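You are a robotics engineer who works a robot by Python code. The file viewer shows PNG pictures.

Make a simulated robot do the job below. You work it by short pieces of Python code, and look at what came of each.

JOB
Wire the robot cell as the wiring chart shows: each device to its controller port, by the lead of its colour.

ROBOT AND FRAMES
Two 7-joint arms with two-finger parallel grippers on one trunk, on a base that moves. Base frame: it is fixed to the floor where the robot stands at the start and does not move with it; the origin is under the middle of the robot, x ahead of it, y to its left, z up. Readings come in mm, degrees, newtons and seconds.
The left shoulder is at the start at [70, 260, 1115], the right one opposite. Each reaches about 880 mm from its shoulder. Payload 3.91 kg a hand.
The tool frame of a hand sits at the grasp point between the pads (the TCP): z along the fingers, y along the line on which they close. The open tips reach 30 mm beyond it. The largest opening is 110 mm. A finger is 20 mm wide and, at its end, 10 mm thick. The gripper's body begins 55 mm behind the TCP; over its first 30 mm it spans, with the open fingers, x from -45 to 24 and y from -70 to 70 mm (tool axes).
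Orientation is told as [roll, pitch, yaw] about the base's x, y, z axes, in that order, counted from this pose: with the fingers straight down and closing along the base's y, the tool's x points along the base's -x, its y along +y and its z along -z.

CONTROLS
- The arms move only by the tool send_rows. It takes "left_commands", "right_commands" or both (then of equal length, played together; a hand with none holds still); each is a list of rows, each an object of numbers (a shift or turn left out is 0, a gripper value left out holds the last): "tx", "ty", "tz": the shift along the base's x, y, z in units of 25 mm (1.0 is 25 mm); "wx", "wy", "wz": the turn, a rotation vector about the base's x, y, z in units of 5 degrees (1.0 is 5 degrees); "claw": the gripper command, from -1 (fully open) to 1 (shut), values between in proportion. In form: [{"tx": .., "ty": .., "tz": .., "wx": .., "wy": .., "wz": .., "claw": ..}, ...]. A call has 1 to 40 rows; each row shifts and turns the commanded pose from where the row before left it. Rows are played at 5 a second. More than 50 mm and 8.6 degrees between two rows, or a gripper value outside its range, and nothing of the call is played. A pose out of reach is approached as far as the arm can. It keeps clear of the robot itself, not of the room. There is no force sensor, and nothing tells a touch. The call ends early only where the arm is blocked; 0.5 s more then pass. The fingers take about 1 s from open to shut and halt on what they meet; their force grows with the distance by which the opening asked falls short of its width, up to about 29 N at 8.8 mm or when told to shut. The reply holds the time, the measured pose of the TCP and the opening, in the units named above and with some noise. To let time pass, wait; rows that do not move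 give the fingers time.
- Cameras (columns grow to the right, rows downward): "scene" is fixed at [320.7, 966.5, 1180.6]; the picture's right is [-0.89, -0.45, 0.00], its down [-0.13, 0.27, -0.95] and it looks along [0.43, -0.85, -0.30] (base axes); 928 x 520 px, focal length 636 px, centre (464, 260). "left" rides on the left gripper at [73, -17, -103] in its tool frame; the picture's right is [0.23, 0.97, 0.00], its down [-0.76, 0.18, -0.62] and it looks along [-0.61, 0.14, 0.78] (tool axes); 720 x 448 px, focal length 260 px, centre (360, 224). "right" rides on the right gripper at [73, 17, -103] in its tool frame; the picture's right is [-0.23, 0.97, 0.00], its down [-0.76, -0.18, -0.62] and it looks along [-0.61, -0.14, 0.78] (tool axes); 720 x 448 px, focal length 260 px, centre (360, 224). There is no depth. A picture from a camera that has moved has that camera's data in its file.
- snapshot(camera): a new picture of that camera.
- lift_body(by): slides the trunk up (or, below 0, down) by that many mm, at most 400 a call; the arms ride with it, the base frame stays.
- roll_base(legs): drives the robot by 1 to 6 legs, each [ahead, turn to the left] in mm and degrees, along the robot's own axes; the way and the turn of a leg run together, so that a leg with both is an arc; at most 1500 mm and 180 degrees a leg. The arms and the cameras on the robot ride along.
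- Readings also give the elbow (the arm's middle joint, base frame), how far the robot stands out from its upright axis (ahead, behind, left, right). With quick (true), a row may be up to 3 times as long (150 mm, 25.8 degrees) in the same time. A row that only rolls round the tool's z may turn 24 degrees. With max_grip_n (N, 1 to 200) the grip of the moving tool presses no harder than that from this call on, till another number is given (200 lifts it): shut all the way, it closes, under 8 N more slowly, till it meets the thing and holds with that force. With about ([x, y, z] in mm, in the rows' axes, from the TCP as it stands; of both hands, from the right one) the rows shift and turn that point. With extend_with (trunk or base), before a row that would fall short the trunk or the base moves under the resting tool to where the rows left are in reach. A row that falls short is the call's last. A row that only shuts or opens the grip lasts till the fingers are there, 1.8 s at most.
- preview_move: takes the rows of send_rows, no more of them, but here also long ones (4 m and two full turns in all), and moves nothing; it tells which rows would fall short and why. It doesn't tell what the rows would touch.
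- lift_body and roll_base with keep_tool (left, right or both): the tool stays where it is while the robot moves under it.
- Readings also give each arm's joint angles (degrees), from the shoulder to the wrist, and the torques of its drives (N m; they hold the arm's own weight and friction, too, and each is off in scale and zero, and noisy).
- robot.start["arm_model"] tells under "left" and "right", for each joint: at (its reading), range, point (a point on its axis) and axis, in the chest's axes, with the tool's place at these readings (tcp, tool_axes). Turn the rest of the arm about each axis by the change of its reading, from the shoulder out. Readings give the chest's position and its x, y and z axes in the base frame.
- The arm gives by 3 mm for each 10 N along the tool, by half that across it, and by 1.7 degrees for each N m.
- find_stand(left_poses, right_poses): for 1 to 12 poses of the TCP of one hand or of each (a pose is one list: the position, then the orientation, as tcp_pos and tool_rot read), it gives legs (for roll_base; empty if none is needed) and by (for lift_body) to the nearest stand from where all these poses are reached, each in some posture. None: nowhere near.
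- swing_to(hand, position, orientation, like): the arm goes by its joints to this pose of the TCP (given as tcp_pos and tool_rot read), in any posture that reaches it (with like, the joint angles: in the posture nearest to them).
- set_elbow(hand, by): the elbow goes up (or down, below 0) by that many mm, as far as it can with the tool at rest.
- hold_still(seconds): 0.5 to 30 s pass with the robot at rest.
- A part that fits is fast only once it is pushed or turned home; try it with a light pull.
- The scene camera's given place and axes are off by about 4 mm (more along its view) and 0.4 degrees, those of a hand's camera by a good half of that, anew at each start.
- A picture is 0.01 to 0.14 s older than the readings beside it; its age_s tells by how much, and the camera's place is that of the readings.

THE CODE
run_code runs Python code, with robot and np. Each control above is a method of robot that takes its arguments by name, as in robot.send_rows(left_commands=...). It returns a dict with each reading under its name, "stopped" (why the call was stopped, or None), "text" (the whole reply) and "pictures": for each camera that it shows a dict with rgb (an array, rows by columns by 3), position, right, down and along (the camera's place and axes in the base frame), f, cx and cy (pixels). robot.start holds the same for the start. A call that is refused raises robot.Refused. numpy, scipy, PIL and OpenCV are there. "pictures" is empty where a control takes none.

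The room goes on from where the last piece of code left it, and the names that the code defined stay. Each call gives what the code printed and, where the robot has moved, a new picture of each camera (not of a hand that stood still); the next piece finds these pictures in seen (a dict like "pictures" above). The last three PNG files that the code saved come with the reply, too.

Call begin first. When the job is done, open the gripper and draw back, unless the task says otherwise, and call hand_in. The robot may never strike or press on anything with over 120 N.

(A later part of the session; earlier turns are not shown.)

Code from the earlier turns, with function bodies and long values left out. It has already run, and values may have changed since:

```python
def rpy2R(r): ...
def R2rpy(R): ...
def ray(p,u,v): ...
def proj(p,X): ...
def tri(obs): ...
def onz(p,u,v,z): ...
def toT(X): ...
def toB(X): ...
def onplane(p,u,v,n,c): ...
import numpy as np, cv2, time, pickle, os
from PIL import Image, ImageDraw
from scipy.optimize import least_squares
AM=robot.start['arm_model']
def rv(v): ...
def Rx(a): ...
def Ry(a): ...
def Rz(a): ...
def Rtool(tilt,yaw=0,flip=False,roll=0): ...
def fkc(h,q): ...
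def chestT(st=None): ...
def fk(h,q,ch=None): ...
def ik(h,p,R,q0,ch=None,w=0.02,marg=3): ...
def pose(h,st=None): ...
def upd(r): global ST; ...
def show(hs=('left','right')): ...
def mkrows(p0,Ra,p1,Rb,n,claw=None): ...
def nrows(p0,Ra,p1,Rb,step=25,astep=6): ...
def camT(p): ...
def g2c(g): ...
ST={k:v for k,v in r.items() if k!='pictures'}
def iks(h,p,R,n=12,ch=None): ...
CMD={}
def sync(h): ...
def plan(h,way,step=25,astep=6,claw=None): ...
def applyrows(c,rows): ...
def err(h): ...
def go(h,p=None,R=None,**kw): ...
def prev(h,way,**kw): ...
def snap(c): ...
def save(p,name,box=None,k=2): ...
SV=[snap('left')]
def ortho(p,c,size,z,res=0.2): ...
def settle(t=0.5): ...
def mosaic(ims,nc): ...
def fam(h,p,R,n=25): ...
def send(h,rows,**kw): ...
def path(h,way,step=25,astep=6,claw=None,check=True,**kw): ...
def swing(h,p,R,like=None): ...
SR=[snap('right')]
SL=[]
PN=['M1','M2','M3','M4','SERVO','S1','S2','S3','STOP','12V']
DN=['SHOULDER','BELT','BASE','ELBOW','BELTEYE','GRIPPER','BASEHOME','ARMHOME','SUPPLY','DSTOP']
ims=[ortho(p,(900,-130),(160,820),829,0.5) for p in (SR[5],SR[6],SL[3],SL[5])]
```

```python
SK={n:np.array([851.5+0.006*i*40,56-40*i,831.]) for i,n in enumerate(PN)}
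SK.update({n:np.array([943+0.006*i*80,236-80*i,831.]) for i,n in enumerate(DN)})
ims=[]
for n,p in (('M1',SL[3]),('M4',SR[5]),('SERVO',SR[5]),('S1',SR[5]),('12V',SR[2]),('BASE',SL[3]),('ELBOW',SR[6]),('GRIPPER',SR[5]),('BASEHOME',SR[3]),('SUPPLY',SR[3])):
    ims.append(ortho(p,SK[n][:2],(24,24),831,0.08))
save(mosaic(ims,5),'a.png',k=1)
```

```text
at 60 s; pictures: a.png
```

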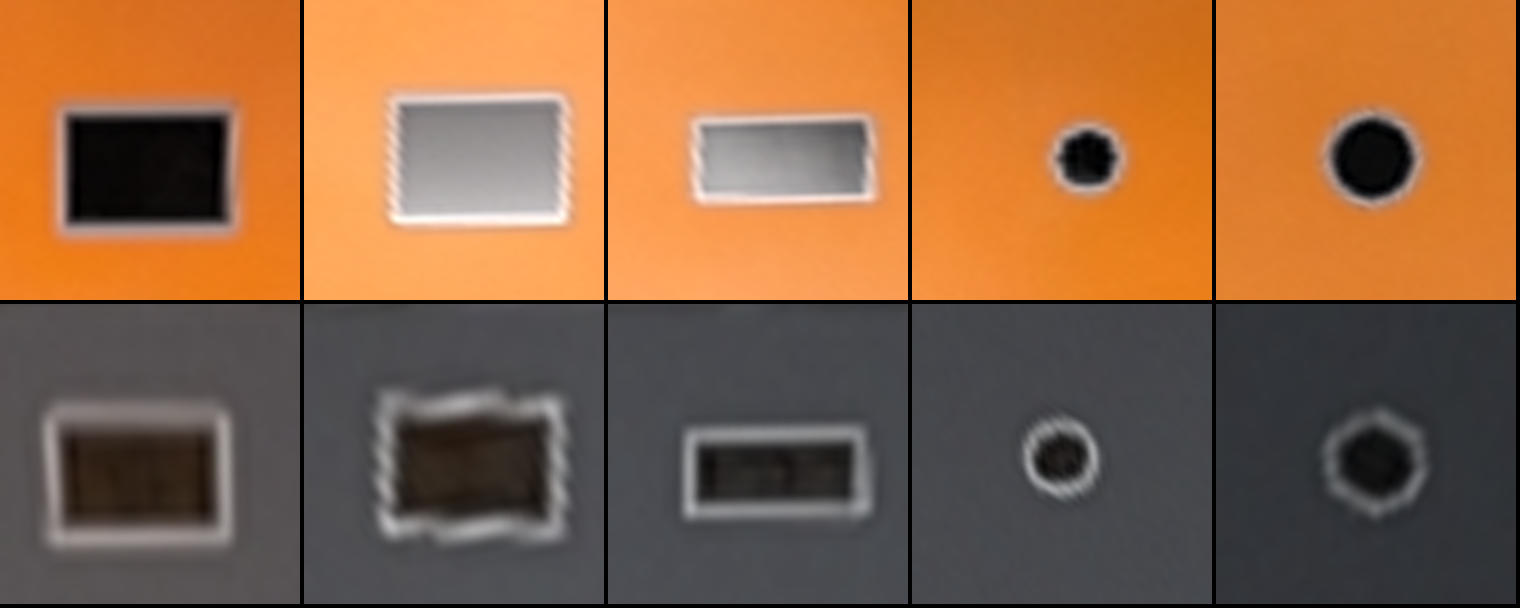

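```python
lib5='''
TYPE={**{n:'sq' for n in ['M1','M2','M3','M4','SHOULDER','BELT','BASE','ELBOW']},'SERVO':'flat','GRIPPER':'flat','12V':'bar','SUPPLY':'bar',**{n:'jack' for n in ['S1','S2','S3','STOP','BELTEYE','BASEHOME','ARMHOME','DSTOP']}}
def rimT(t,res=0.1,sg=0.5):
    hu,hv={'sq':(4.85,6.85),'flat':(3.1,6.85),'jack':(2.6,2.6),'bar':(3.6,3.6)}[t]
    nu=int((hu+2)/res);nv=int((hv+2)/res)
    y,x=np.mgrid[-nu:nu+1,-nv:nv+1]*res
    d=np.hypot(x,y)-hu if t in('jack','bar') else np.maximum(abs(y)-hu,abs(x)-hv)
    return np.exp(-d**2/2/sg**2).astype(np.float32),d
def findsock(p,n,X=None,rng=4,res=0.1):
    X=SK[n] if X is None else X
    T,d=rimT(TYPE[n],res)
    sz=((T.shape[0]+2*int(rng/res))*res+1e-6,(T.shape[1]+2*int(rng/res))*res+1e-6)
    uv=proj(p,X)
    if (X-p['position'])@p['along']<30 or not(12<uv[0]<708 and 10<uv[1]<300): return None
    o=ortho(p,X[:2],sz,X[2],res).astype(np.float32)
    g=o[...,2]
    g=g-cv2.GaussianBlur(g,(0,0),12)
    Tt=T-cv2.GaussianBlur(T,(0,0),12)
    m=cv2.matchTemplate(g,Tt,cv2.TM_CCOEFF_NORMED)
    i,j=np.unravel_index(m.argmax(),m.shape)
    Y=X+np.array([-(i-(m.shape[0]-1)/2)*res,-(j-(m.shape[1]-1)/2)*res,0])
    return Y,proj(p,Y),float(m.max())
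CAL={'left':np.zeros(7),'right':np.zeros(7)}
def corr(p,c=None):
    """apply mount correction (cam-frame shift, rotvec in deg, focal scale %)"""
    raw=p.get('raw') or {k:p[k] for k in('position','right','down','along','f')}
    c=CAL[p['hand']] if c is None else c
    Rc=np.stack([raw['right'],raw['down'],raw['along']],1)
    u,_,vt=np.linalg.svd(Rc);Rc=u@vt
    R2=Rc@rv(np.radians(c[3:6]))
    q=dict(p);q['raw']=raw
    q['position']=raw['position']+Rc@c[:3];q['right'],q['down'],q['along']=R2.T;q['f']=raw['f']*(1+c[6]/100)
    return q
'''
open('lib5.py','w').write(lib5);exec(lib5)
views=SV[1:]+SR[1:]+SL
OB=[]
for k,p in enumerate(views):
    for n in SK:
        o=findsock(p,n)
        if o and o[2]>0.6 and np.linalg.norm(SK[n]-p['position'])<290: OB.append((k,n,o[1],o[2]))
print(len(OB))
names=list(SK)
def unpack(x): return {'left':np.r_[x[:6],0],'right':np.r_[x[6:12],0]},x[12:].reshape(-1,3)
def res(x):
    c,P=unpack(x);vs=[corr(p,c[p['hand']]) for p in views]
    r=[proj(vs[k],P[names.index(n)])-uv for k,n,uv,sc in OB]
    return np.r_[np.ravel(r),x[:12]*np.array([.15,.15,.15,1,1,1]*2),0.02*(P-np.array([SK[n] for n in names])).ravel()]
x0=np.r_[np.zeros(12),np.ravel([SK[n] for n in names])]
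o=least_squares(res,x0,loss='soft_l1',f_scale=0.4)
c,P=unpack(o.x);print(c)
rr=res(o.x)[:2*len(OB)].reshape(-1,2);print('rms0',res(x0)[:2*len(OB)].std(),'rms',rr.std(0),np.median(abs(rr),0))
for n,X in zip(names,P): print(n,X,sum(1 for b in OB if b[1]==n))
for k in range(len(views)):
    m=[i for i,b in enumerate(OB) if b[0]==k]
    if m: print(k,views[k]['hand'],len(m),np.median(rr[m],0),rr[m].std(0))
```

```text
114
{'left': array([-0.95,  0.26,  2.3 ,  0.06, -0.18, -0.13,  0.  ]), 'right': array([ 0.73, -0.27,  2.02,  0.02, -0.05, -0.04,  0.  ])}
rms0 1.5741712841405382 rms [0.52 0.85] [0.21 0.28]
M1 [851.7   54.29 829.61] 9
M2 [851.99  14.41 829.38] 8
M3 [852.25 -25.52 829.7 ] 8
M4 [852.55 -65.55 829.57] 6
SERVO [ 852.83 -105.49  829.5 ] 7
S1 [ 852.66 -145.01  830.07] 10
S2 [ 852.79 -184.98  830.16] 7
S3 [ 852.98 -224.79  830.26] 7
STOP [ 853.43 -264.61  830.41] 7
12V [ 853.8  -304.55  830.21] 5
SHOULDER [941.01 233.43 831.02] 4
BELT [943.74 155.   828.76] 3
BASE [943.35  74.69 829.7 ] 5
ELBOW [944.23  -4.93 829.39] 6
BELTEYE [944.38 -84.88 829.27] 6
GRIPPER [ 944.3  -164.57  830.27] 4
BASEHOME [ 945.09 -244.49  829.84] 6
ARMHOME [ 946.02 -324.34  829.36] 4
SUPPLY [ 946.41 -404.37  830.8 ] 1
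DSTOP [ 946.88 -484.1   830.73] 1
0 left 2 [0.27 0.74] [0.04 0.18]
1 left 3 [0.22 0.32] [0.71 0.17]
2 left 2 [-0.61  2.93] [0.04 0.  ]
3 right 8 [-0.17  0.83] [0.43 0.22]
4 right 5 [-0.76 -0.27] [0.3  0.35]
5 right 4 [ 0.   -0.74] [0.01 0.92]
6 right 9 [0.57 1.75] [0.61 0.28]
7 right 13 [ 0.13 -0.23] [0.27 0.3 ]
8 right 12 [-0.17 -0.13] [0.35 0.2 ]
9 right 7 [0.3 0.4] [0.13 0.08]
10 right 6 [-0.65 -0.25] [0.58 0.14]
11 right 3 [ 0.09 -0.77] [0.3  0.09]
12 left 1 [ 0.64 -0.  ] [0. 0.]
13 left 3 [-0.15 -2.01] [0.11 0.62]
14 left 2 [ 0.42 -0.31] [0.45 0.18]
15 left 8 [-0.06  0.09] [0.36 0.2 ]
16 left 10 [-0.12 -0.09] [0.3  0.24]
17 left 12 [ 0.12 -0.11] [0.1  0.17]
18 left 4 [0.26 0.23] [0.45 0.1 ]
at 60 s; pictures: none, as the robot has not moved
```

```python
CAL.update(c)
A=np.array([[1,i] for i in range(10)],float)
du=0.26
for i,n in enumerate(PN): SK[n]=np.array([851.6+0.23*i,54.6-39.95*i,829.8])
for i,n in enumerate(DN): SK[n]=np.array([942.6+0.46*i,234.8-79.9*i,829.8])
_snap0=snap
def snap(c):
    p=_snap0(c)
    return corr(p) if c!='scene' else p
SL=[corr(p) for p in SL];SR=[corr(p) for p in SR]
ims=[ortho(p,(765,10),(80,260),795,0.16) for p in (SL[6],SR[7])]+[ortho(SR[9],(765,-350),(80,260),795,0.16)]
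save(mosaic(ims,1),'a.png',k=1)
```

```text
at 60 s; pictures: a.png
```

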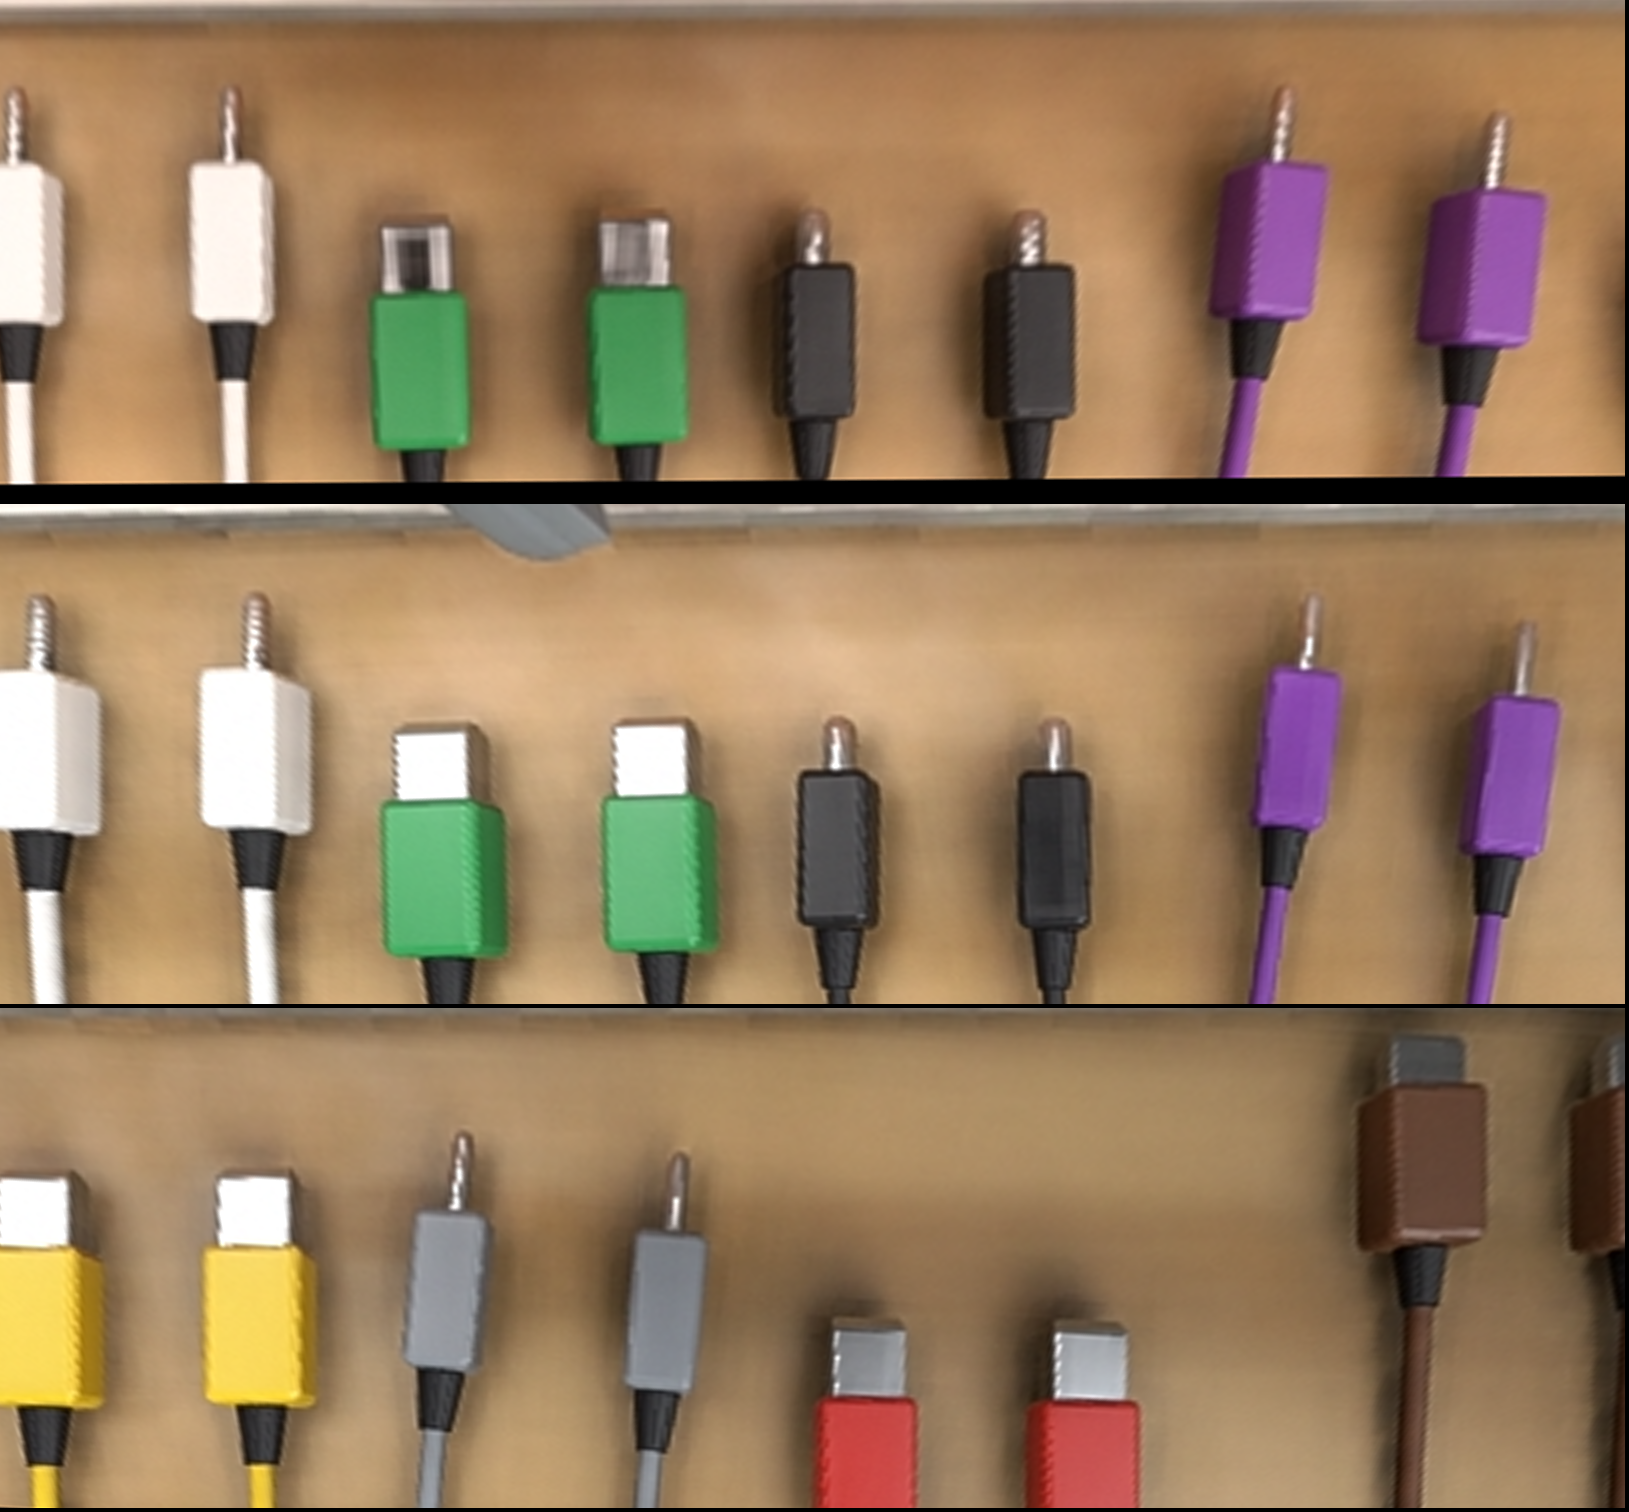

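```python
lib6='''
from scipy.spatial import ConvexHull
from scipy.ndimage import map_coordinates
SG=np.array([[a,b,c] for a in(-1,1) for b in(-1,1) for c in(-1,1)],float)
def boxpts(c,R,dims,bev=0.8):
    h=np.array(dims)/2;P=[]
    for k in range(3):
        hh=h-bev;hh[k]=h[k];P.append(SG*hh)
    return np.vstack(P)@R.T+c
def hullsd(uv,xy):
    e=ConvexHull(uv).equations
    return (xy@e[:,:2].T+e[:,2]).max(1)
def chroma(rgb):
    f=rgb.astype(np.float32)+8
    return f/f.sum(-1,keepdims=True)
def softmask(p,uv,pad=6):
    x0,y0=np.floor(uv.min(0)-pad).astype(int);x1,y1=np.ceil(uv.max(0)+pad).astype(int)
    x0=max(x0,0);y0=max(y0,0);x1=min(x1,p['rgb'].shape[1]);y1=min(y1,p['rgb'].shape[0])
    yy,xx=np.mgrid[y0:y1,x0:x1];xy=np.c_[xx.ravel(),yy.ravel()]+0.5
    return xy,p['rgb'][y0:y1,x0:x1].reshape(-1,3)
def edgefit(ps,model,x0,prior,iters=6,rng=4,vis=None):
    """model(x)-> list of convex 3D point sets ; fits silhouettes to colour edges"""
    x=np.array(x0,float);x0=x.copy()
    ims=[cv2.GaussianBlur(cv2.cvtColor(p['rgb'],cv2.COLOR_RGB2LAB).astype(np.float32)*np.float32([0.45,1,1]),(0,0),0.6) for p in ps]
    for it in range(iters):
        rg=max(1.5,rng*0.7**it);obs=[]
        parts=model(x)
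        for k,p in enumerate(ps):
            uvs=[proj(p,P) for P in parts]
            for ip,uv in enumerate(uvs):
                hv=ConvexHull(uv).vertices
                for a,b in zip(hv,np.roll(hv,-1)):
                    d=uv[b]-uv[a];Ln=np.linalg.norm(d)
                    if Ln<4: continue
                    n=np.array([d[1],-d[0]])/Ln
                    for t in np.linspace(0.12,0.88,max(2,int(Ln/2))):
                        m=uv[a]+t*d
                        if not(3<m[0]<p['rgb'].shape[1]-3 and 3<m[1]<p['rgb'].shape[0]-3): continue
                        if any(hullsd(u2,m[None])[0]<0.7 for j,u2 in enumerate(uvs) if j>ip): continue
                        if vis is not None and not vis(p,m): continue
                        s=np.arange(-rg-0.5,rg+0.51,0.25);q=m+s[:,None]*n-0.5
                        c=np.stack([map_coordinates(ims[k][...,ch],[q[:,1],q[:,0]],order=1,mode='nearest') for ch in range(3)],1)
                        g=np.linalg.norm(c[4:]-c[:-4],axis=1);ss=s[2:-2]
                        gw=g*np.exp(-ss**2/2/(rg*1.2)**2);j=gw.argmax()
                        if g[j]<3: continue
                        w=np.clip(g-0.6*g[j],0,None)*(abs(ss-ss[j])<1.1)
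                        obs.append((k,ip,a,b,t,n,m+n*(w@ss)/w.sum()))
        def f(x):
            parts=model(x);U=[[proj(p,P) for P in parts] for p in ps]
            return np.r_[[n@(U[k][ip][a]*(1-t)+U[k][ip][b]*t-e) for k,ip,a,b,t,n,e in obs],(x-x0)/np.array(prior)]
        o=least_squares(f,x,loss='cauchy',f_scale=0.5);x=o.x
    r=o.fun[:len(obs)]
    return x,float(np.median(abs(r))),len(obs)
def overlay(p,parts=(),pts=(),box=None,k=6,pad=14,col=(255,0,255)):
    uvs=[proj(p,P) for P in parts]
    if box is None:
        al=np.vstack(uvs+[proj(p,np.atleast_2d(q)) for q in pts]);box=tuple(np.r_[al.min(0)-pad,al.max(0)+pad].astype(int))
    im=Image.fromarray(p['rgb']).crop(box);im=im.resize((im.width*k,im.height*k),Image.BICUBIC);a=np.array(im)
    for uv in uvs:
        q=((uv[ConvexHull(uv).vertices]-box[:2])*k*16).astype(np.int32);cv2.polylines(a,[q],True,col,1,cv2.LINE_AA,4)
    for q in pts:
        for u in np.atleast_2d(proj(p,q)): cv2.drawMarker(a,tuple(((u-box[:2])*k).round().astype(int).tolist()),(0,255,255),cv2.MARKER_CROSS,7,1)
    return a
'''
open('lib6.py','w').write(lib6);exec(lib6)
def mdl(x): return [boxpts(x[:3],Rz(x[3]),x[4:7])]
ims=[]
for nm,c0,d0,ps in (('green',[760.5,37.5,784.5,0],[26,16,13],[SL[6],SR[7],SR[8]]),('purple',[781,-64,784.5,-3],[26,12,12],[SL[6],SR[7],SR[8]]),('yellow',[761,-260,784.5,0],[26,16,13],[SR[7],SR[8],SR[9]]),('black',[765,7,784.5,0],[26,12,12],[SL[6],SR[7],SR[8]]),('brown',[783,-451,784.5,0],[26,16,12],[SR[4],SR[8],SR[9]])):
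    x,e,n=edgefit(ps,mdl,c0+d0,[5,5,5,5,3,3,3],rng=5,iters=8);print(nm,x,e,n,'bottom',x[2]-x[6]/2)
    ims+= [overlay(p,mdl(x),k=3) for p in ps]
save(mosaic(ims,6),'a.png',k=1)
```

```text
green [757.77  36.91 784.52  -0.96  24.73  14.35  15.11] 0.3190204007980002 127 bottom 776.9696192415383
purple [780.48 -64.46 782.43 -16.82  26.32   0.88  20.86] 0.3976366149492603 87 bottom 771.9955909429275
yellow [ 754.88 -259.42  787.6     0.39   25.11   15.28   11.51] 0.21282578875539748 205 bottom 781.8458253918529
black [764.93   8.   788.04  -0.07  26.02  11.11  11.37] 0.35467964524701895 78 bottom 782.3489563767015
brown [ 781.86 -453.38  784.2     0.97   24.54   14.75   14.31] 0.41553997284892963 189 bottom 777.0395709876884
at 60 s; pictures: a.png
```

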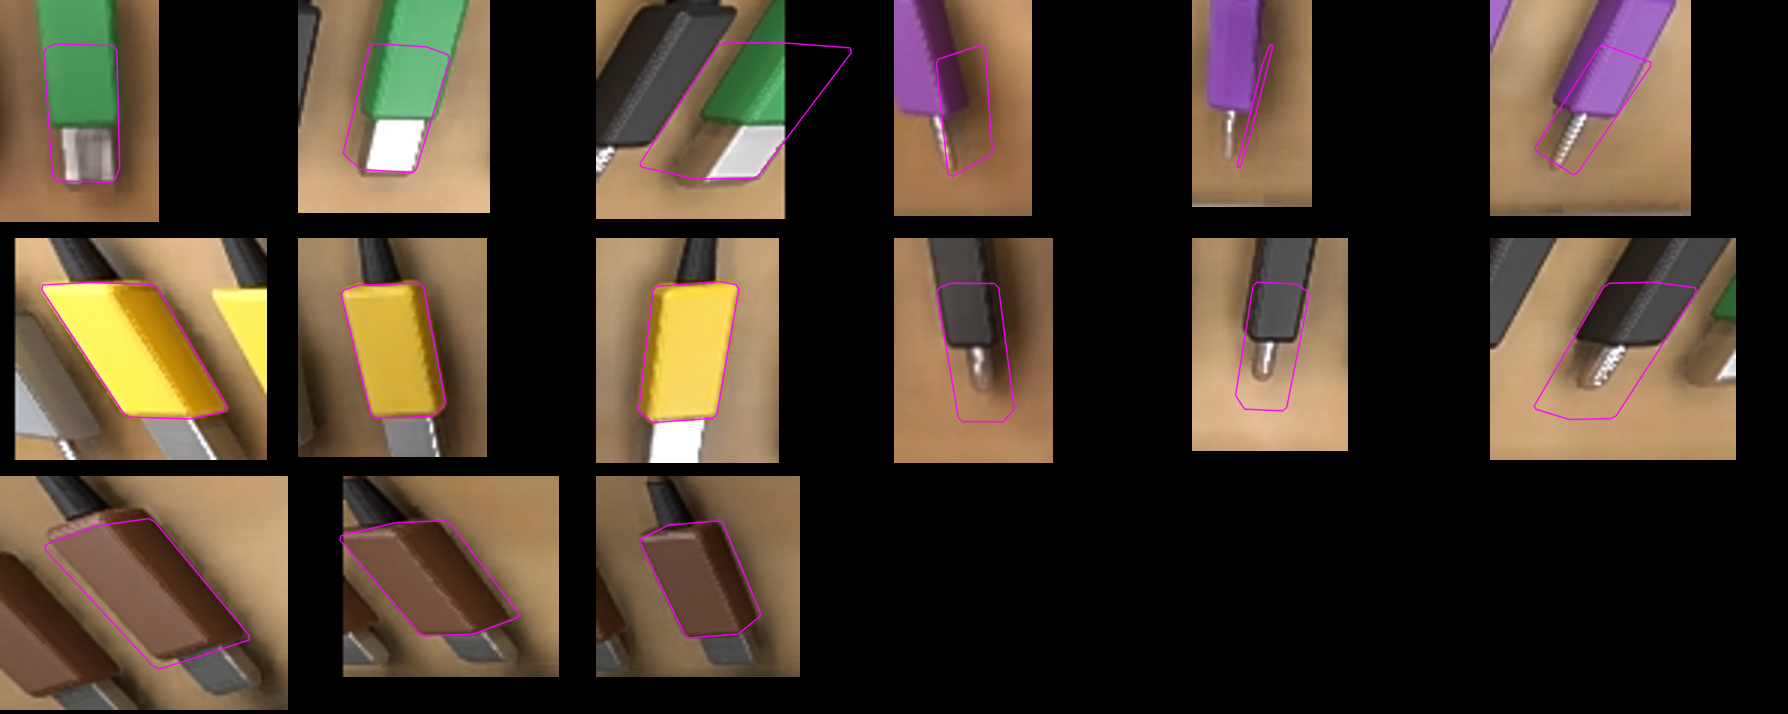

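```python
ims=[]
for nm,c0,d0,ps in (('green',[747,37,787,0],[25,16,12],[SL[6],SR[7],SR[8]]),('purple',[768,-66.5,787,-3],[25,11,11],[SL[6],SR[7],SR[8]]),('yellow',[755,-259.4,787,0],[25,16,12],[SR[7],SR[8],SR[9]]),('black',[750.5,8.5,787,0],[25,11,11],[SL[6],SR[7],SR[8]]),('brown',[780,-451,787,0],[25,16,10],[SR[8],SR[9]]),('white',[767.5,104.5,787,0],[25,11,11],[SL[6],SR[7],SL[0]])):
    x,e,n=edgefit(ps,mdl,c0+d0,[5,5,5,5,2,2,2],rng=4,iters=8);print(nm,x,e,n,'bottom',x[2]-x[6]/2)
    ims+= [overlay(p,mdl(x),k=3) for p in ps]
save(mosaic(ims,6),'a.png',k=1)
```

```text
green [746.59  37.01 788.18   1.56  25.18  14.66  11.16] 0.15940953217118822 164 bottom 782.603136481537
purple [767.14 -67.33 787.7   -6.94  24.9   11.7   10.87] 0.16360458526958122 166 bottom 782.2663341369148
yellow [ 754.88 -259.42  787.6     0.38   25.1    15.28   11.51] 0.21312877314450757 205 bottom 781.8480944659234
black [750.93   8.08 788.03  -0.51  24.3   11.26  11.46] 0.20778779441583436 181 bottom 782.2949219860128
brown [ 782.13 -453.25  785.43    0.32   24.48   15.56   11.5 ] 0.1166407764114922 118 bottom 779.6802301375571
white [767.13 104.56 786.72   0.54  25.26  11.41  11.48] 0.09565443259999087 183 bottom 780.9834821740086
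at 60 s; pictures: a.png
```

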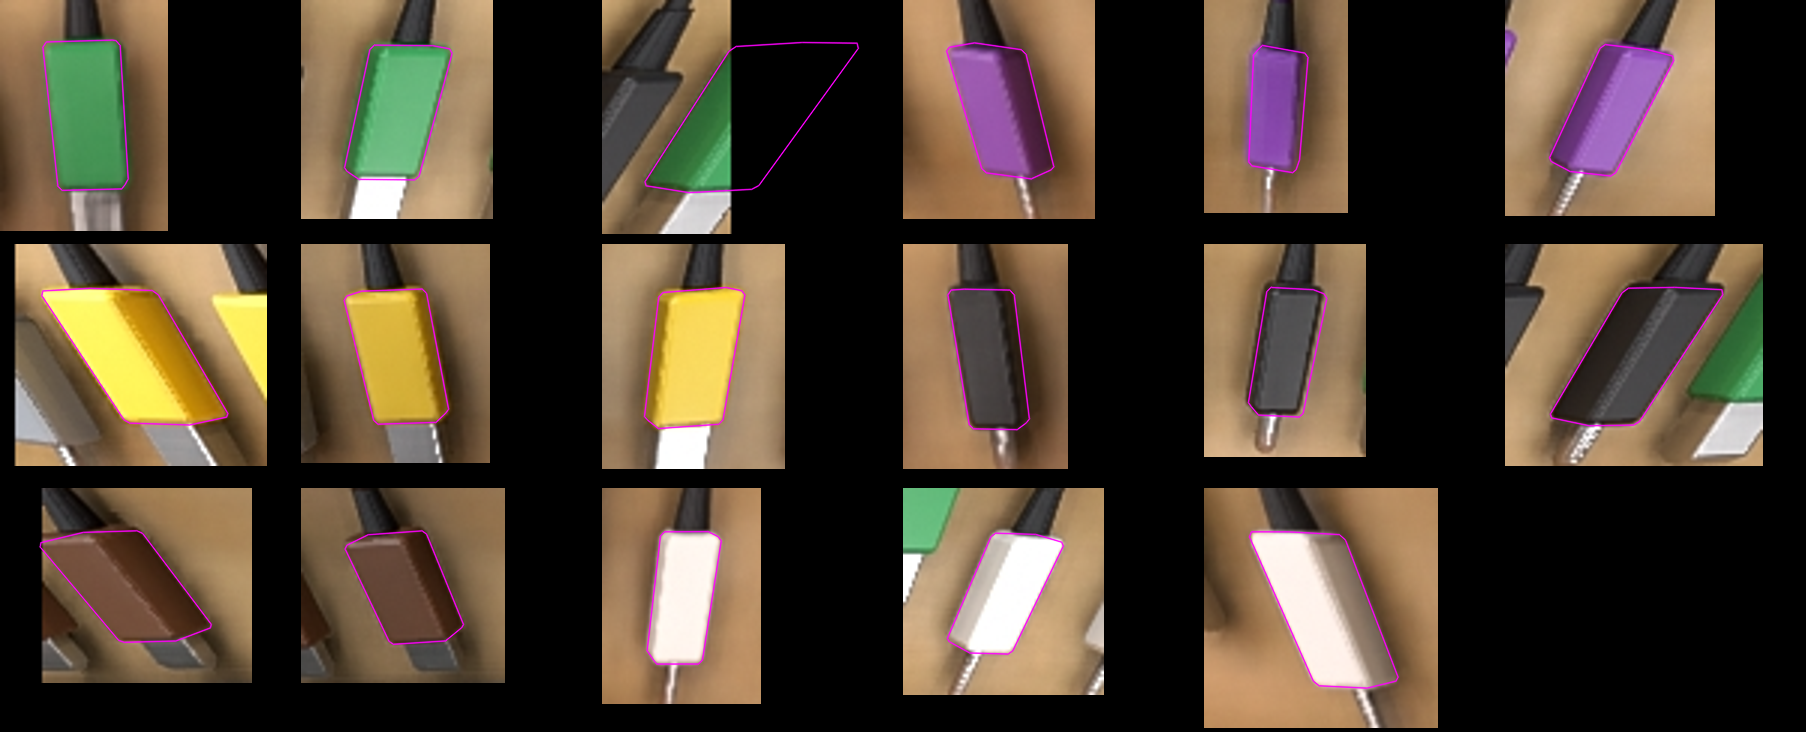

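```python
lib7='''
ZT=781.5;ZS=829.8
SGN={'left':1,'right':-1}
def rollway(h,p0,p1,t0,t1,r0,r1,y0=0,y1=0,n=6):
    return [(np.array(p0,float)+(np.array(p1,float)-p0)*s,Rtool(t0+(t1-t0)*s,y0+(y1-y0)*s,False,SGN[h]*(r0+(r1-r0)*s))) for s in np.linspace(0,1,n+1)[1:]]
def grip(h,gap,n=1,**kw):
    sync(h);return send(h,[dict(claw=g2c(gap))]*n,**kw)
'''
open('lib7.py','w').write(lib7);exec(lib7)
go('left',[790,190,970],Rtool(15));show(['left'])
path('left',rollway('left',[790,190,970],[740,190,930],15,45,0,180),astep=8);show(['left'])
go('left',[725,190,860],Rtool(60,0,True),claw=g2c(24));show(['left'])
```

```text
left p [788.63 190.18 969.6 ] z [ 0.26 -0.   -0.96] x [-0.96  0.   -0.26] gap 110.1 q [117.0, 24.4, -111.7, 100.6, -71.4, 7.5, 165.2] elb [ 601.  394. 1267.]
left p [741.37 191.08 930.5 ] z [ 0.71  0.   -0.71] x [0.71 0.   0.71] gap 110.1 q [118.7, 20.1, -125.5, 132.3, -67.9, -38.7, 19.3] elb [ 605.  367. 1271.]
left hand would fall short: row 3 (row 3: joint 3, 5 at its end (1 is at the shoulder); short by 16.0 mm and 3.0 degrees; another posture of the arm reaches the last pose; with extend_with the robot looks for a place from which the rows are in reach)
Traceback (most recent call last):
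  File "code23", line 13, in <module>
    go('left',[725,190,860],Rtool(60,0,True),claw=g2c(24));show(['left'])
    ~~^^^^^^^^^^^^^^^^^^^^^^^^^^^^^^^^^^^^^^^^^^^^^^^^^^^^
RuntimeError: preview
at 67 s; pictures: scene, left
```

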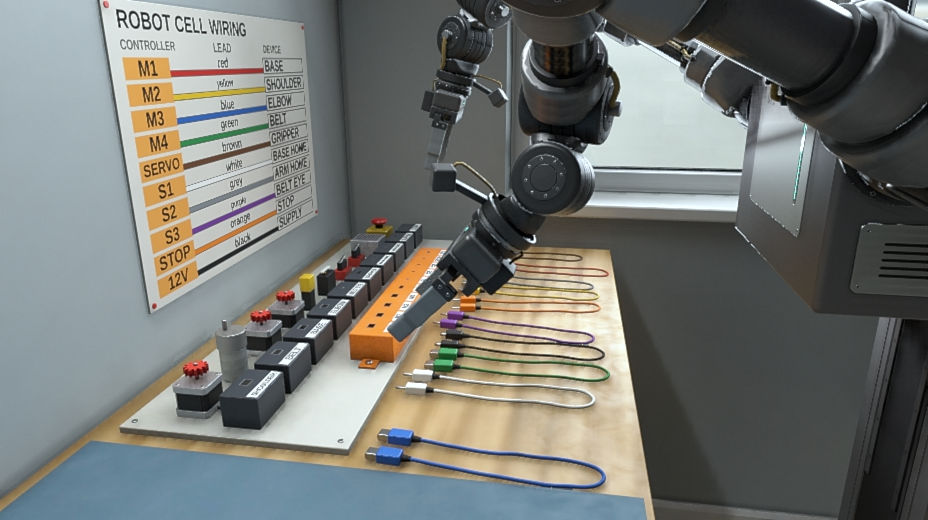

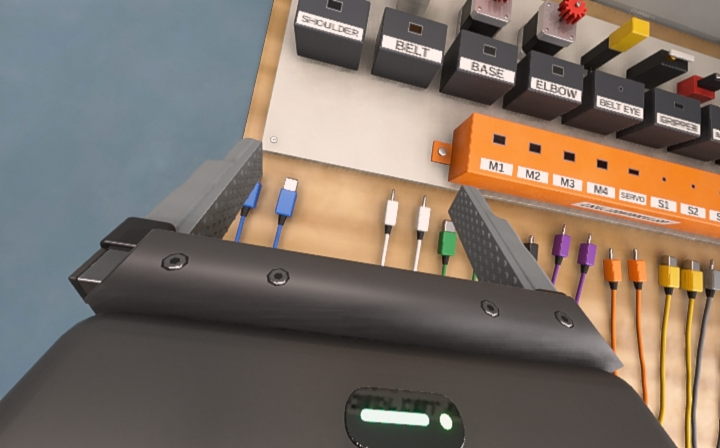

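```python
def margin(h,q):
    rg=np.array(AM[h]['range']);m=np.minimum(q-rg[:,0],rg[:,1]-q);return m
def sols(h,p,R,ch,n=14):
    o=iks(h,p,R,n,ch);o.sort(key=lambda q:fk(h,q,ch)[2][3][2]);out=[]
    for q in o:
        if out and np.abs(q-out[-1]).max()<20: continue
        out.append(q)
    return out
c0,C0=chestT()
for du,dz in((0,0),(0,120),(0,240),(-60,0),(-60,120)):
    ch=(c0+[du,0,dz],C0);print('== du,dz',du,dz)
    for nm,p,R in(('pick',[730,190,806],Rtool(60,0,True)),('pick',[730,0,806],Rtool(60,0,True)),('insD',[925,100,865],Rtool(30)),('insC',[835,0,865],Rtool(30))):
        print(nm,p,' | '.join(str(q.round().astype(int).tolist())+str(fk('left',q,ch)[2][3].round().astype(int).tolist()) for q in sols('left',p,R,ch) if fk('left',q,ch)[2][3][2]>880))
```

```text
== du,dz 0 0
pick [730, 190, 806] [50, 36, -70, 127, -66, -87, -41][528, 462, 913] | [71, 39, -105, 127, -26, -86, -53][568, 477, 1006]
pick [730, 0, 806] [53, 11, -82, 111, -32, -100, -67][580, 302, 889] | [62, 12, -99, 111, 1, -99, -82][606, 307, 932] | [69, 9, -113, 111, 27, -100, -94][624, 293, 964]
insD [925, 100, 865] [48, -7, -18, 76, -2, -95, 22][576, 207, 886] | [50, -8, -27, 72, 38, -95, -10][581, 197, 896] | [76, 7, -59, 58, -81, -48, 125][648, 282, 1039]
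insC [835, 0, 865] [57, -6, -64, 79, 74, -112, -11][595, 193, 918] | [90, 0, -92, 77, -81, -29, 165][654, 229, 1112]
== du,dz 0 120
pick [730, 190, 806] [36, 33, -96, 107, 66, -60, -147][470, 440, 961]
pick [730, 0, 806] [31, 2, -90, 86, 80, -60, -169][471, 241, 907] | [58, 2, -129, 89, 66, -88, -117][588, 247, 1017] | [63, 5, -124, 95, 22, -89, -79][605, 268, 1044] | [63, 6, -117, 95, -7, -89, -56][608, 270, 1048] | [63, -2, -109, 88, -73, -87, 2][606, 218, 1051]
insD [925, 100, 865] [42, -4, -23, 66, -3, -79, 26][548, 219, 972] | [42, -15, -14, 61, 42, -73, -23][542, 152, 984] | [51, 3, -34, 60, -46, -70, 75][588, 264, 1016] | [63, 7, -57, 55, -59, -53, 104][620, 283, 1074]
insC [835, 0, 865] [36, -7, -44, 79, 19, -88, 25][515, 193, 946] | [65, 0, -70, 67, -75, -56, 138][622, 232, 1080] | [89, -5, -119, 73, -57, -23, 169][650, 200, 1210]
== du,dz 0 240
pick [730, 190, 806] [-2, 8, -29, 87, 24, -25, -169][290, 301, 975] | [-7, -10, 0, 88, 4, -21, 169][264, 192, 979] | [10, 22, -59, 85, 40, -33, -149][355, 376, 1000] | [23, 27, -83, 84, 48, -41, -134][414, 403, 1029] | [41, 26, -117, 83, 55, -54, -112][497, 403, 1079] | [56, 19, -144, 83, 51, -67, -86][562, 368, 1128]
pick [730, 0, 806] [9, -9, -51, 66, 47, -23, -169][350, 178, 989] | [18, -2, -74, 64, 54, -37, -151][401, 214, 997] | [30, 1, -98, 63, 56, -52, -130][459, 236, 1021] | [61, -12, -140, 68, -35, -72, -6][584, 160, 1155]
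insD [925, 100, 865] [47, 0, -42, 42, -20, -53, 57][569, 241, 1112] | [58, 2, -70, 37, -36, -39, 92][603, 246, 1161] | [65, 1, -94, 34, -39, -25, 114][619, 233, 1192]
insC [835, 0, 865] [29, -14, -35, 59, 28, -65, 10][476, 150, 1049] | [42, -1, -56, 60, -23, -66, 76][540, 226, 1082] | [54, 0, -76, 56, -43, -54, 112][587, 229, 1137]
== du,dz -60 0
pick [730, 190, 806] [51, 39, -87, 117, 29, -76, -121][461, 475, 918] | [62, 41, -96, 117, 9, -77, -94][485, 483, 965] | [77, 37, -108, 117, -26, -76, -50][527, 463, 1033] | [86, 30, -118, 117, -41, -74, -26][554, 429, 1076] | [98, 18, -136, 116, -49, -71, 3][582, 355, 1139]
pick [730, 0, 806] [58, 8, -77, 98, -57, -90, -46][540, 282, 917] | [58, 10, -82, 101, -36, -90, -62][540, 298, 919] | [62, 11, -100, 101, 28, -90, -108][546, 302, 930] | [63, 7, -108, 97, 64, -91, -136][548, 275, 930] | [93, -14, -128, 95, -78, -56, 32][579, 148, 1115]
insD [925, 100, 865] [60, -6, -16, 52, -24, -82, 41][556, 213, 952] | [60, -15, -13, 49, 36, -80, -17][545, 156, 955] | [72, -1, -35, 38, -58, -63, 83][584, 239, 1023] | [85, 0, -74, 32, -65, -30, 110][593, 230, 1087] | [92, -1, -104, 37, -60, -7, 130][594, 222, 1119]
insC [835, 0, 865] [50, -12, -27, 73, -12, -96, 42][514, 166, 897] | [50, -12, -34, 72, 17, -96, 19][513, 163, 898] | [52, -13, -39, 69, 38, -96, 2][516, 154, 906] | [55, -18, -39, 61, 66, -93, -23][518, 126, 926] | [84, -3, -77, 56, -78, -37, 141][590, 208, 1079]
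== du,dz -60 120
pick [730, 190, 806] [20, 26, -57, 100, 36, -52, -151][351, 400, 906] | [46, 34, -98, 99, 41, -61, -121][450, 445, 998] | [60, 32, -119, 100, 38, -66, -101][500, 438, 1054] | [79, 22, -144, 101, 18, -72, -58][562, 385, 1140]
pick [730, 0, 806] [12, -14, -40, 82, 48, -35, 169][315, 148, 884] | [25, -2, -66, 80, 57, -50, -169][385, 218, 895] | [42, 5, -95, 80, 56, -67, -139][467, 263, 948] | [56, 7, -111, 84, 29, -77, -98][525, 279, 1013] | [62, 6, -113, 86, 3, -79, -69][546, 275, 1045] | [73, -4, -122, 82, -48, -73, -10][570, 207, 1105]
insD [925, 100, 865] [53, -10, -16, 41, 6, -66, 14][531, 186, 1035] | [56, -18, 0, 34, 32, -57, -20][532, 142, 1058] | [61, -3, -34, 35, -30, -59, 58][557, 226, 1069] | [71, -3, -62, 23, -45, -38, 87][577, 214, 1125]
insC [835, 0, 865] [43, -11, -35, 63, 7, -80, 30][485, 171, 980] | [42, -20, -28, 57, 43, -73, -10][472, 117, 991] | [51, -6, -40, 59, -37, -75, 75][521, 203, 1014] | [66, -3, -66, 50, -60, -53, 116][564, 211, 1090] | [79, -5, -98, 51, -59, -28, 141][582, 196, 1156]
at 67 s; pictures: none, as the robot has not moved
```

```python
r=upd(robot.lift_body(by=200,keep_tool='left'));print([l for l in r['text'].split('\n') if 'short' in l or 'trunk' in l]);show()
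go('left',[725,190,860],Rtool(60,0,True),claw=g2c(24));show(['left']);print(chestT()[0])
```

```text
['trunk travel left (down, up): [-824.0, 116.0]']
left p [740.96 190.05 929.6 ] z [ 0.71  0.   -0.71] x [0.71 0.   0.71] gap 110.1 q [90.6, 19.4, -134.6, 115.2, -46.6, -61.9, -2.0] elb [ 639.  368. 1295.]
right p [ 829.47 -291.07 1228.3 ] z [ 0.26  0.02 -0.97] x [-0.96 -0.08 -0.26] gap 110.1 q [124.4, 31.3, -118.9, 87.1, -71.5, 18.2, 140.0] elb [ 561. -431. 1493.]
left p [725.13 191.28 860.  ] z [ 0.87 -0.   -0.49] x [0.49 0.   0.87] gap 24.4 q [55.3, 26.8, -132.2, 101.2, 75.2, -67.5, -123.9] elb [ 551.  409. 1097.]
[ 206.6    0.3 1315.4]
at 75 s; pictures: scene, right, left
```

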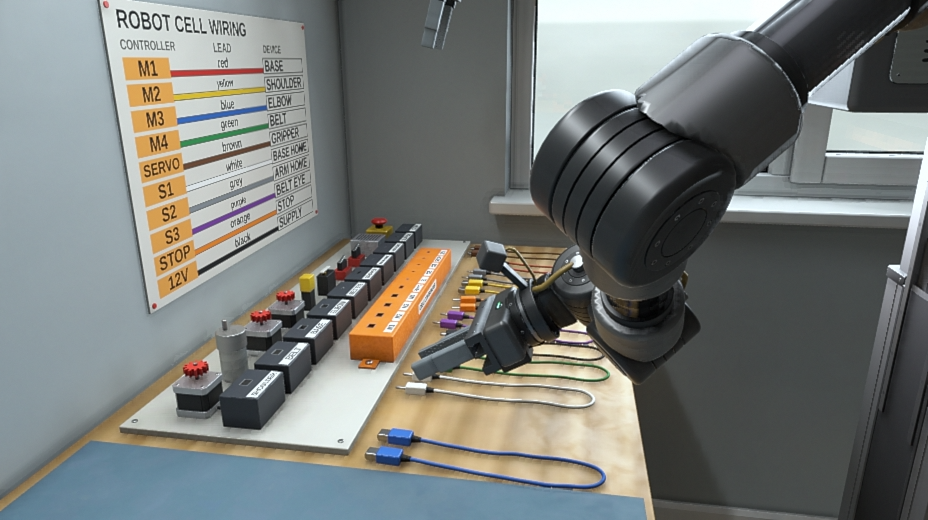

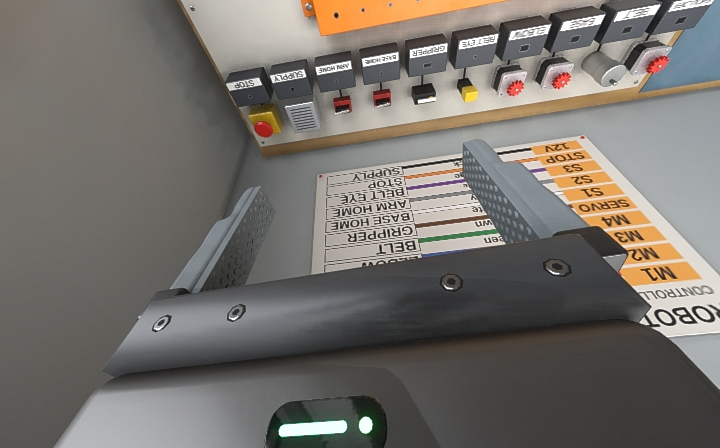

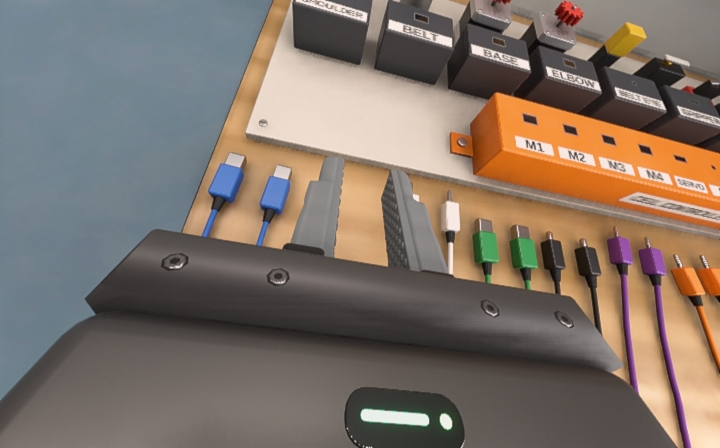

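```python
q=np.array(ST['left_joint angles']);pts=fk('left',q)[2];print(pts)
Sc=snap('scene')
for i in (3,4,5,6): print(i,proj(Sc,pts[i]))
ch=chestT()
for v in (190,72,-60):
  for q in sols('left',[730,v,806],Rtool(60,0,True),ch,24):
    P=fk('left',q)[2];print(v,q.round(),'elb',P[3].round(),'j5',P[4].round(),'j6',P[5].round())
save(Sc,'a.png',(380,200,760,440),4)
```

```text
[[ 276.    188.15 1315.48]
 [ 275.84  260.55 1315.49]
 [ 359.06  311.87 1257.82]
 [ 549.83  411.28 1100.15]
 [ 514.21  250.03  934.15]
 [ 559.75  190.58  954.37]
 [ 607.57  190.47  927.2 ]]
3 [631.91 191.42]
4 [644.05 331.42]
5 [595.65 288.01]
6 [548.71 309.16]
190 [  -1.   12.  -34.   95.   28.  -32. -169.] elb [294. 321. 941.] j5 [488. 198. 899.] j6 [565. 190. 901.]
190 [ -8.  -9.  -3.  96.   7. -28. 169.] elb [257. 197. 942.] j5 [488. 183. 905.] j6 [565. 190. 901.]
190 [  -0.   13.  -36.   94.   30.  -33. -168.] elb [299. 329. 943.] j5 [488. 199. 898.] j6 [565. 190. 901.]
190 [ -8. -11.  -1.  96.   6. -28. 168.] elb [257. 188. 943.] j5 [488. 182. 905.] j6 [565. 190. 901.]
190 [   8.   22.  -54.   94.   39.  -37. -156.] elb [341. 377. 960.] j5 [491. 209. 895.] j6 [565. 190. 901.]
190 [  40.   29. -110.   91.   58.  -55. -123.] elb [ 488.  421. 1044.] j5 [510. 244. 893.] j6 [565. 190. 901.]
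190 [  59.   21. -144.   91.   59.  -69.  -95.] elb [ 571.  380. 1109.] j5 [539. 262. 910.] j6 [565. 190. 901.]
72 [   9.    4.  -55.   84.   49.  -35. -169.] elb [350. 263. 943.] j5 [489.  80. 895.] j6 [565.  72. 901.]
72 [ -3. -12. -26.  87.  30. -23. 169.] elb [283. 172. 946.] j5 [489.  66. 911.] j6 [565.  72. 901.]
72 [  14.    8.  -66.   83.   53.  -40. -161.] elb [380. 285. 951.] j5 [490.  88. 890.] j6 [565.  72. 901.]
72 [ -5. -17. -17.  87.  24. -21. 162.] elb [272. 139. 956.] j5 [490.  64. 915.] j6 [565.  72. 901.]
72 [  21.   11.  -80.   82.   58.  -46. -152.] elb [419. 304. 966.] j5 [494.  98. 885.] j6 [565.  72. 901.]
72 [  39.   13. -110.   81.   63.  -62. -129.] elb [ 502.  317. 1016.] j5 [513. 125. 882.] j6 [565.  72. 901.]
72 [  56.    9. -135.   85.   46.  -77.  -90.] elb [ 576.  299. 1086.] j5 [550. 148. 909.] j6 [565.  72. 901.]
72 [  63.    6. -139.   87.   20.  -81.  -61.] elb [ 601.  284. 1121.] j5 [573. 139. 940.] j6 [565.  72. 901.]
72 [  67.    2. -138.   88.  -15.  -81.  -26.] elb [ 614.  257. 1144.] j5 [589. 106. 967.] j6 [565.  72. 901.]
72 [  69.   -8. -144.   84.  -52.  -75.   16.] elb [ 615.  192. 1159.] j5 [585.  52. 973.] j6 [565.  72. 901.]
-60 [  17.  -12.  -69.   61.   58.  -36. -161.] elb [395. 155. 971.] j5 [489. -45. 895.] j6 [565. -60. 901.]
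-60 [  32.   -7.  -99.   61.   58.  -58. -134.] elb [470. 188. 997.] j5 [507. -12. 882.] j6 [565. -60. 901.]
-60 [  43.   -5. -116.   65.   46.  -72. -108.] elb [ 521.  198. 1032.] j5 [533.  10. 893.] j6 [565. -60. 901.]
-60 [  50.   -6. -122.   69.   27.  -77.  -84.] elb [ 552.  199. 1062.] j5 [555.  15. 917.] j6 [565. -60. 901.]
-60 [  55.   -7. -124.   71.    4.  -79.  -60.] elb [ 570.  191. 1085.] j5 [572.   6. 941.] j6 [565. -60. 901.]
-60 [  59.  -12. -126.   69.  -27.  -77.  -28.] elb [ 579.  161. 1110.] j5 [584. -24. 967.] j6 [565. -60. 901.]
at 75 s; pictures: a.png
```

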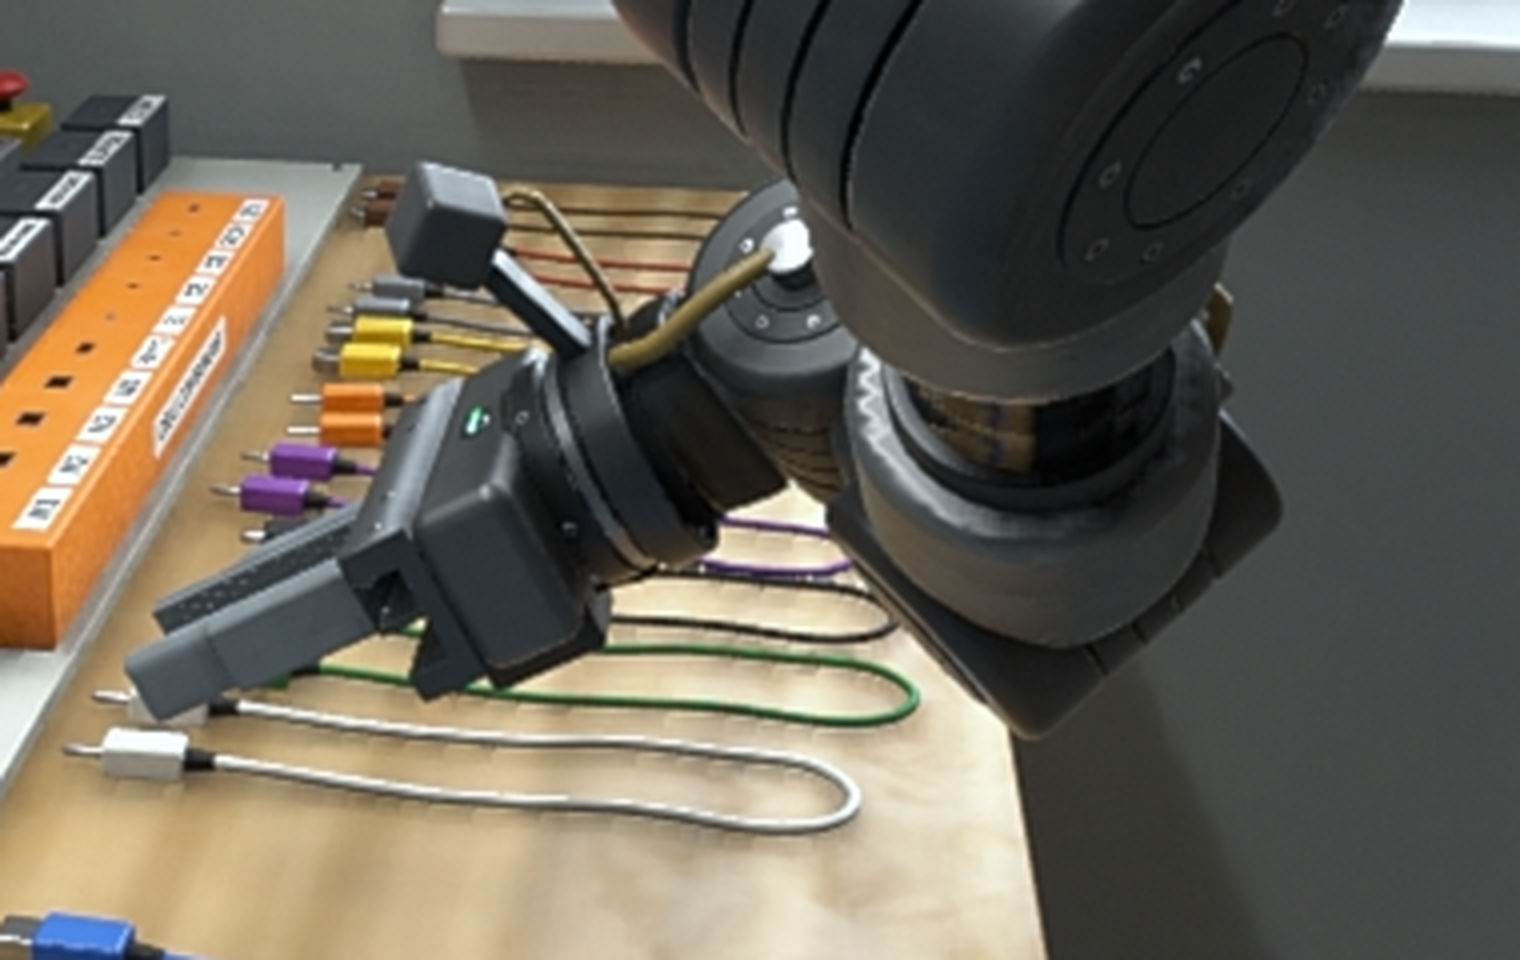

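```python
lib8='''
def rel(h,d=(0,0,0),w=(0,0,0),n=1,hold=0,claw=None,**kw):
    p0,Ra=CMD[h];rows=mkrows(p0,Ra,p0+np.array(d,float),rv(np.radians(w))@Ra,n,claw)+[dict(tx=0.0)]*hold
    return send(h,rows,**kw)
def tq(h): return np.array(ST[h+'_joint torques'])
'''
open('lib8.py','w').write(lib8);exec(lib8)
go('left',[730,190,812],Rtool(60,0,True),step=15);settle();sync('left');show(['left'])
for i in range(10):
    rel('left',(0,0,-1),hold=2);p,R=pose('left');print(CMD['left'][0][2].round(1),p,err('left')[1],tq('left'))
    if p[2]-CMD['left'][0][2]>2: break
T0=snap('left');Sc=snap('scene')
rel('left',(0,0,25),n=2);print(pose('left')[0],err('left'))
save(Sc,'a.png',(380,300,560,440),6)
```

```text
left p [729.3  188.14 812.5 ] z [ 0.86  0.   -0.5 ] x [ 0.5  -0.    0.86] gap 24.4 q [47.1, 27.8, -121.7, 92.4, 61.3, -60.9, -117.2] elb [ 521.  413. 1068.]
811.5 [730.77 188.84 812.3 ] [0. 0. 0.] [14.17  2.37  5.53  3.42  1.17  0.18  0.03]
810.5 [728.61 187.93 810.  ] [0. 0. 0.] [14.79  2.3   5.33  3.67  1.26  0.23  0.03]
809.5 [730.25 187.12 810.3 ] [-0.05  0.    0.01] [14.67  2.54  5.41  3.76  1.22  0.22  0.01]
808.5 [730.99 186.79 808.3 ] [0. 0. 0.] [15.05  3.14  5.47  3.95  1.2   0.24  0.06]
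807.5 [729.58 187.32 807.  ] [0. 0. 0.] [14.81  2.07  5.34  3.55  1.29  0.24  0.01]
806.5 [729.77 187.27 806.8 ] [0. 0. 0.] [14.28  2.51  5.34  3.72  1.25  0.24  0.02]
805.5 [729.39 188.42 806.  ] [0. 0. 0.] [14.3   2.99  5.42  3.78  1.18  0.34  0.06]
804.5 [729.32 188.55 806.  ] [0. 0. 0.] [14.73  2.9   5.34  3.64  1.28  0.26  0.01]
803.5 [730.36 189.91 804.7 ] [0. 0. 0.] [14.69  2.41  5.34  3.83  1.3   0.21  0.02]
802.5 [730.61 189.   803.8 ] [-0.05 -0.2  -0.09] [13.83  2.52  4.71  3.67  1.11  0.2  -0.02]
[729.82 188.82 827.7 ] (array([0.52, 0.68, 0.2 ]), array([0., 0., 0.]))
at 85 s; pictures: scene, left, a.png
```

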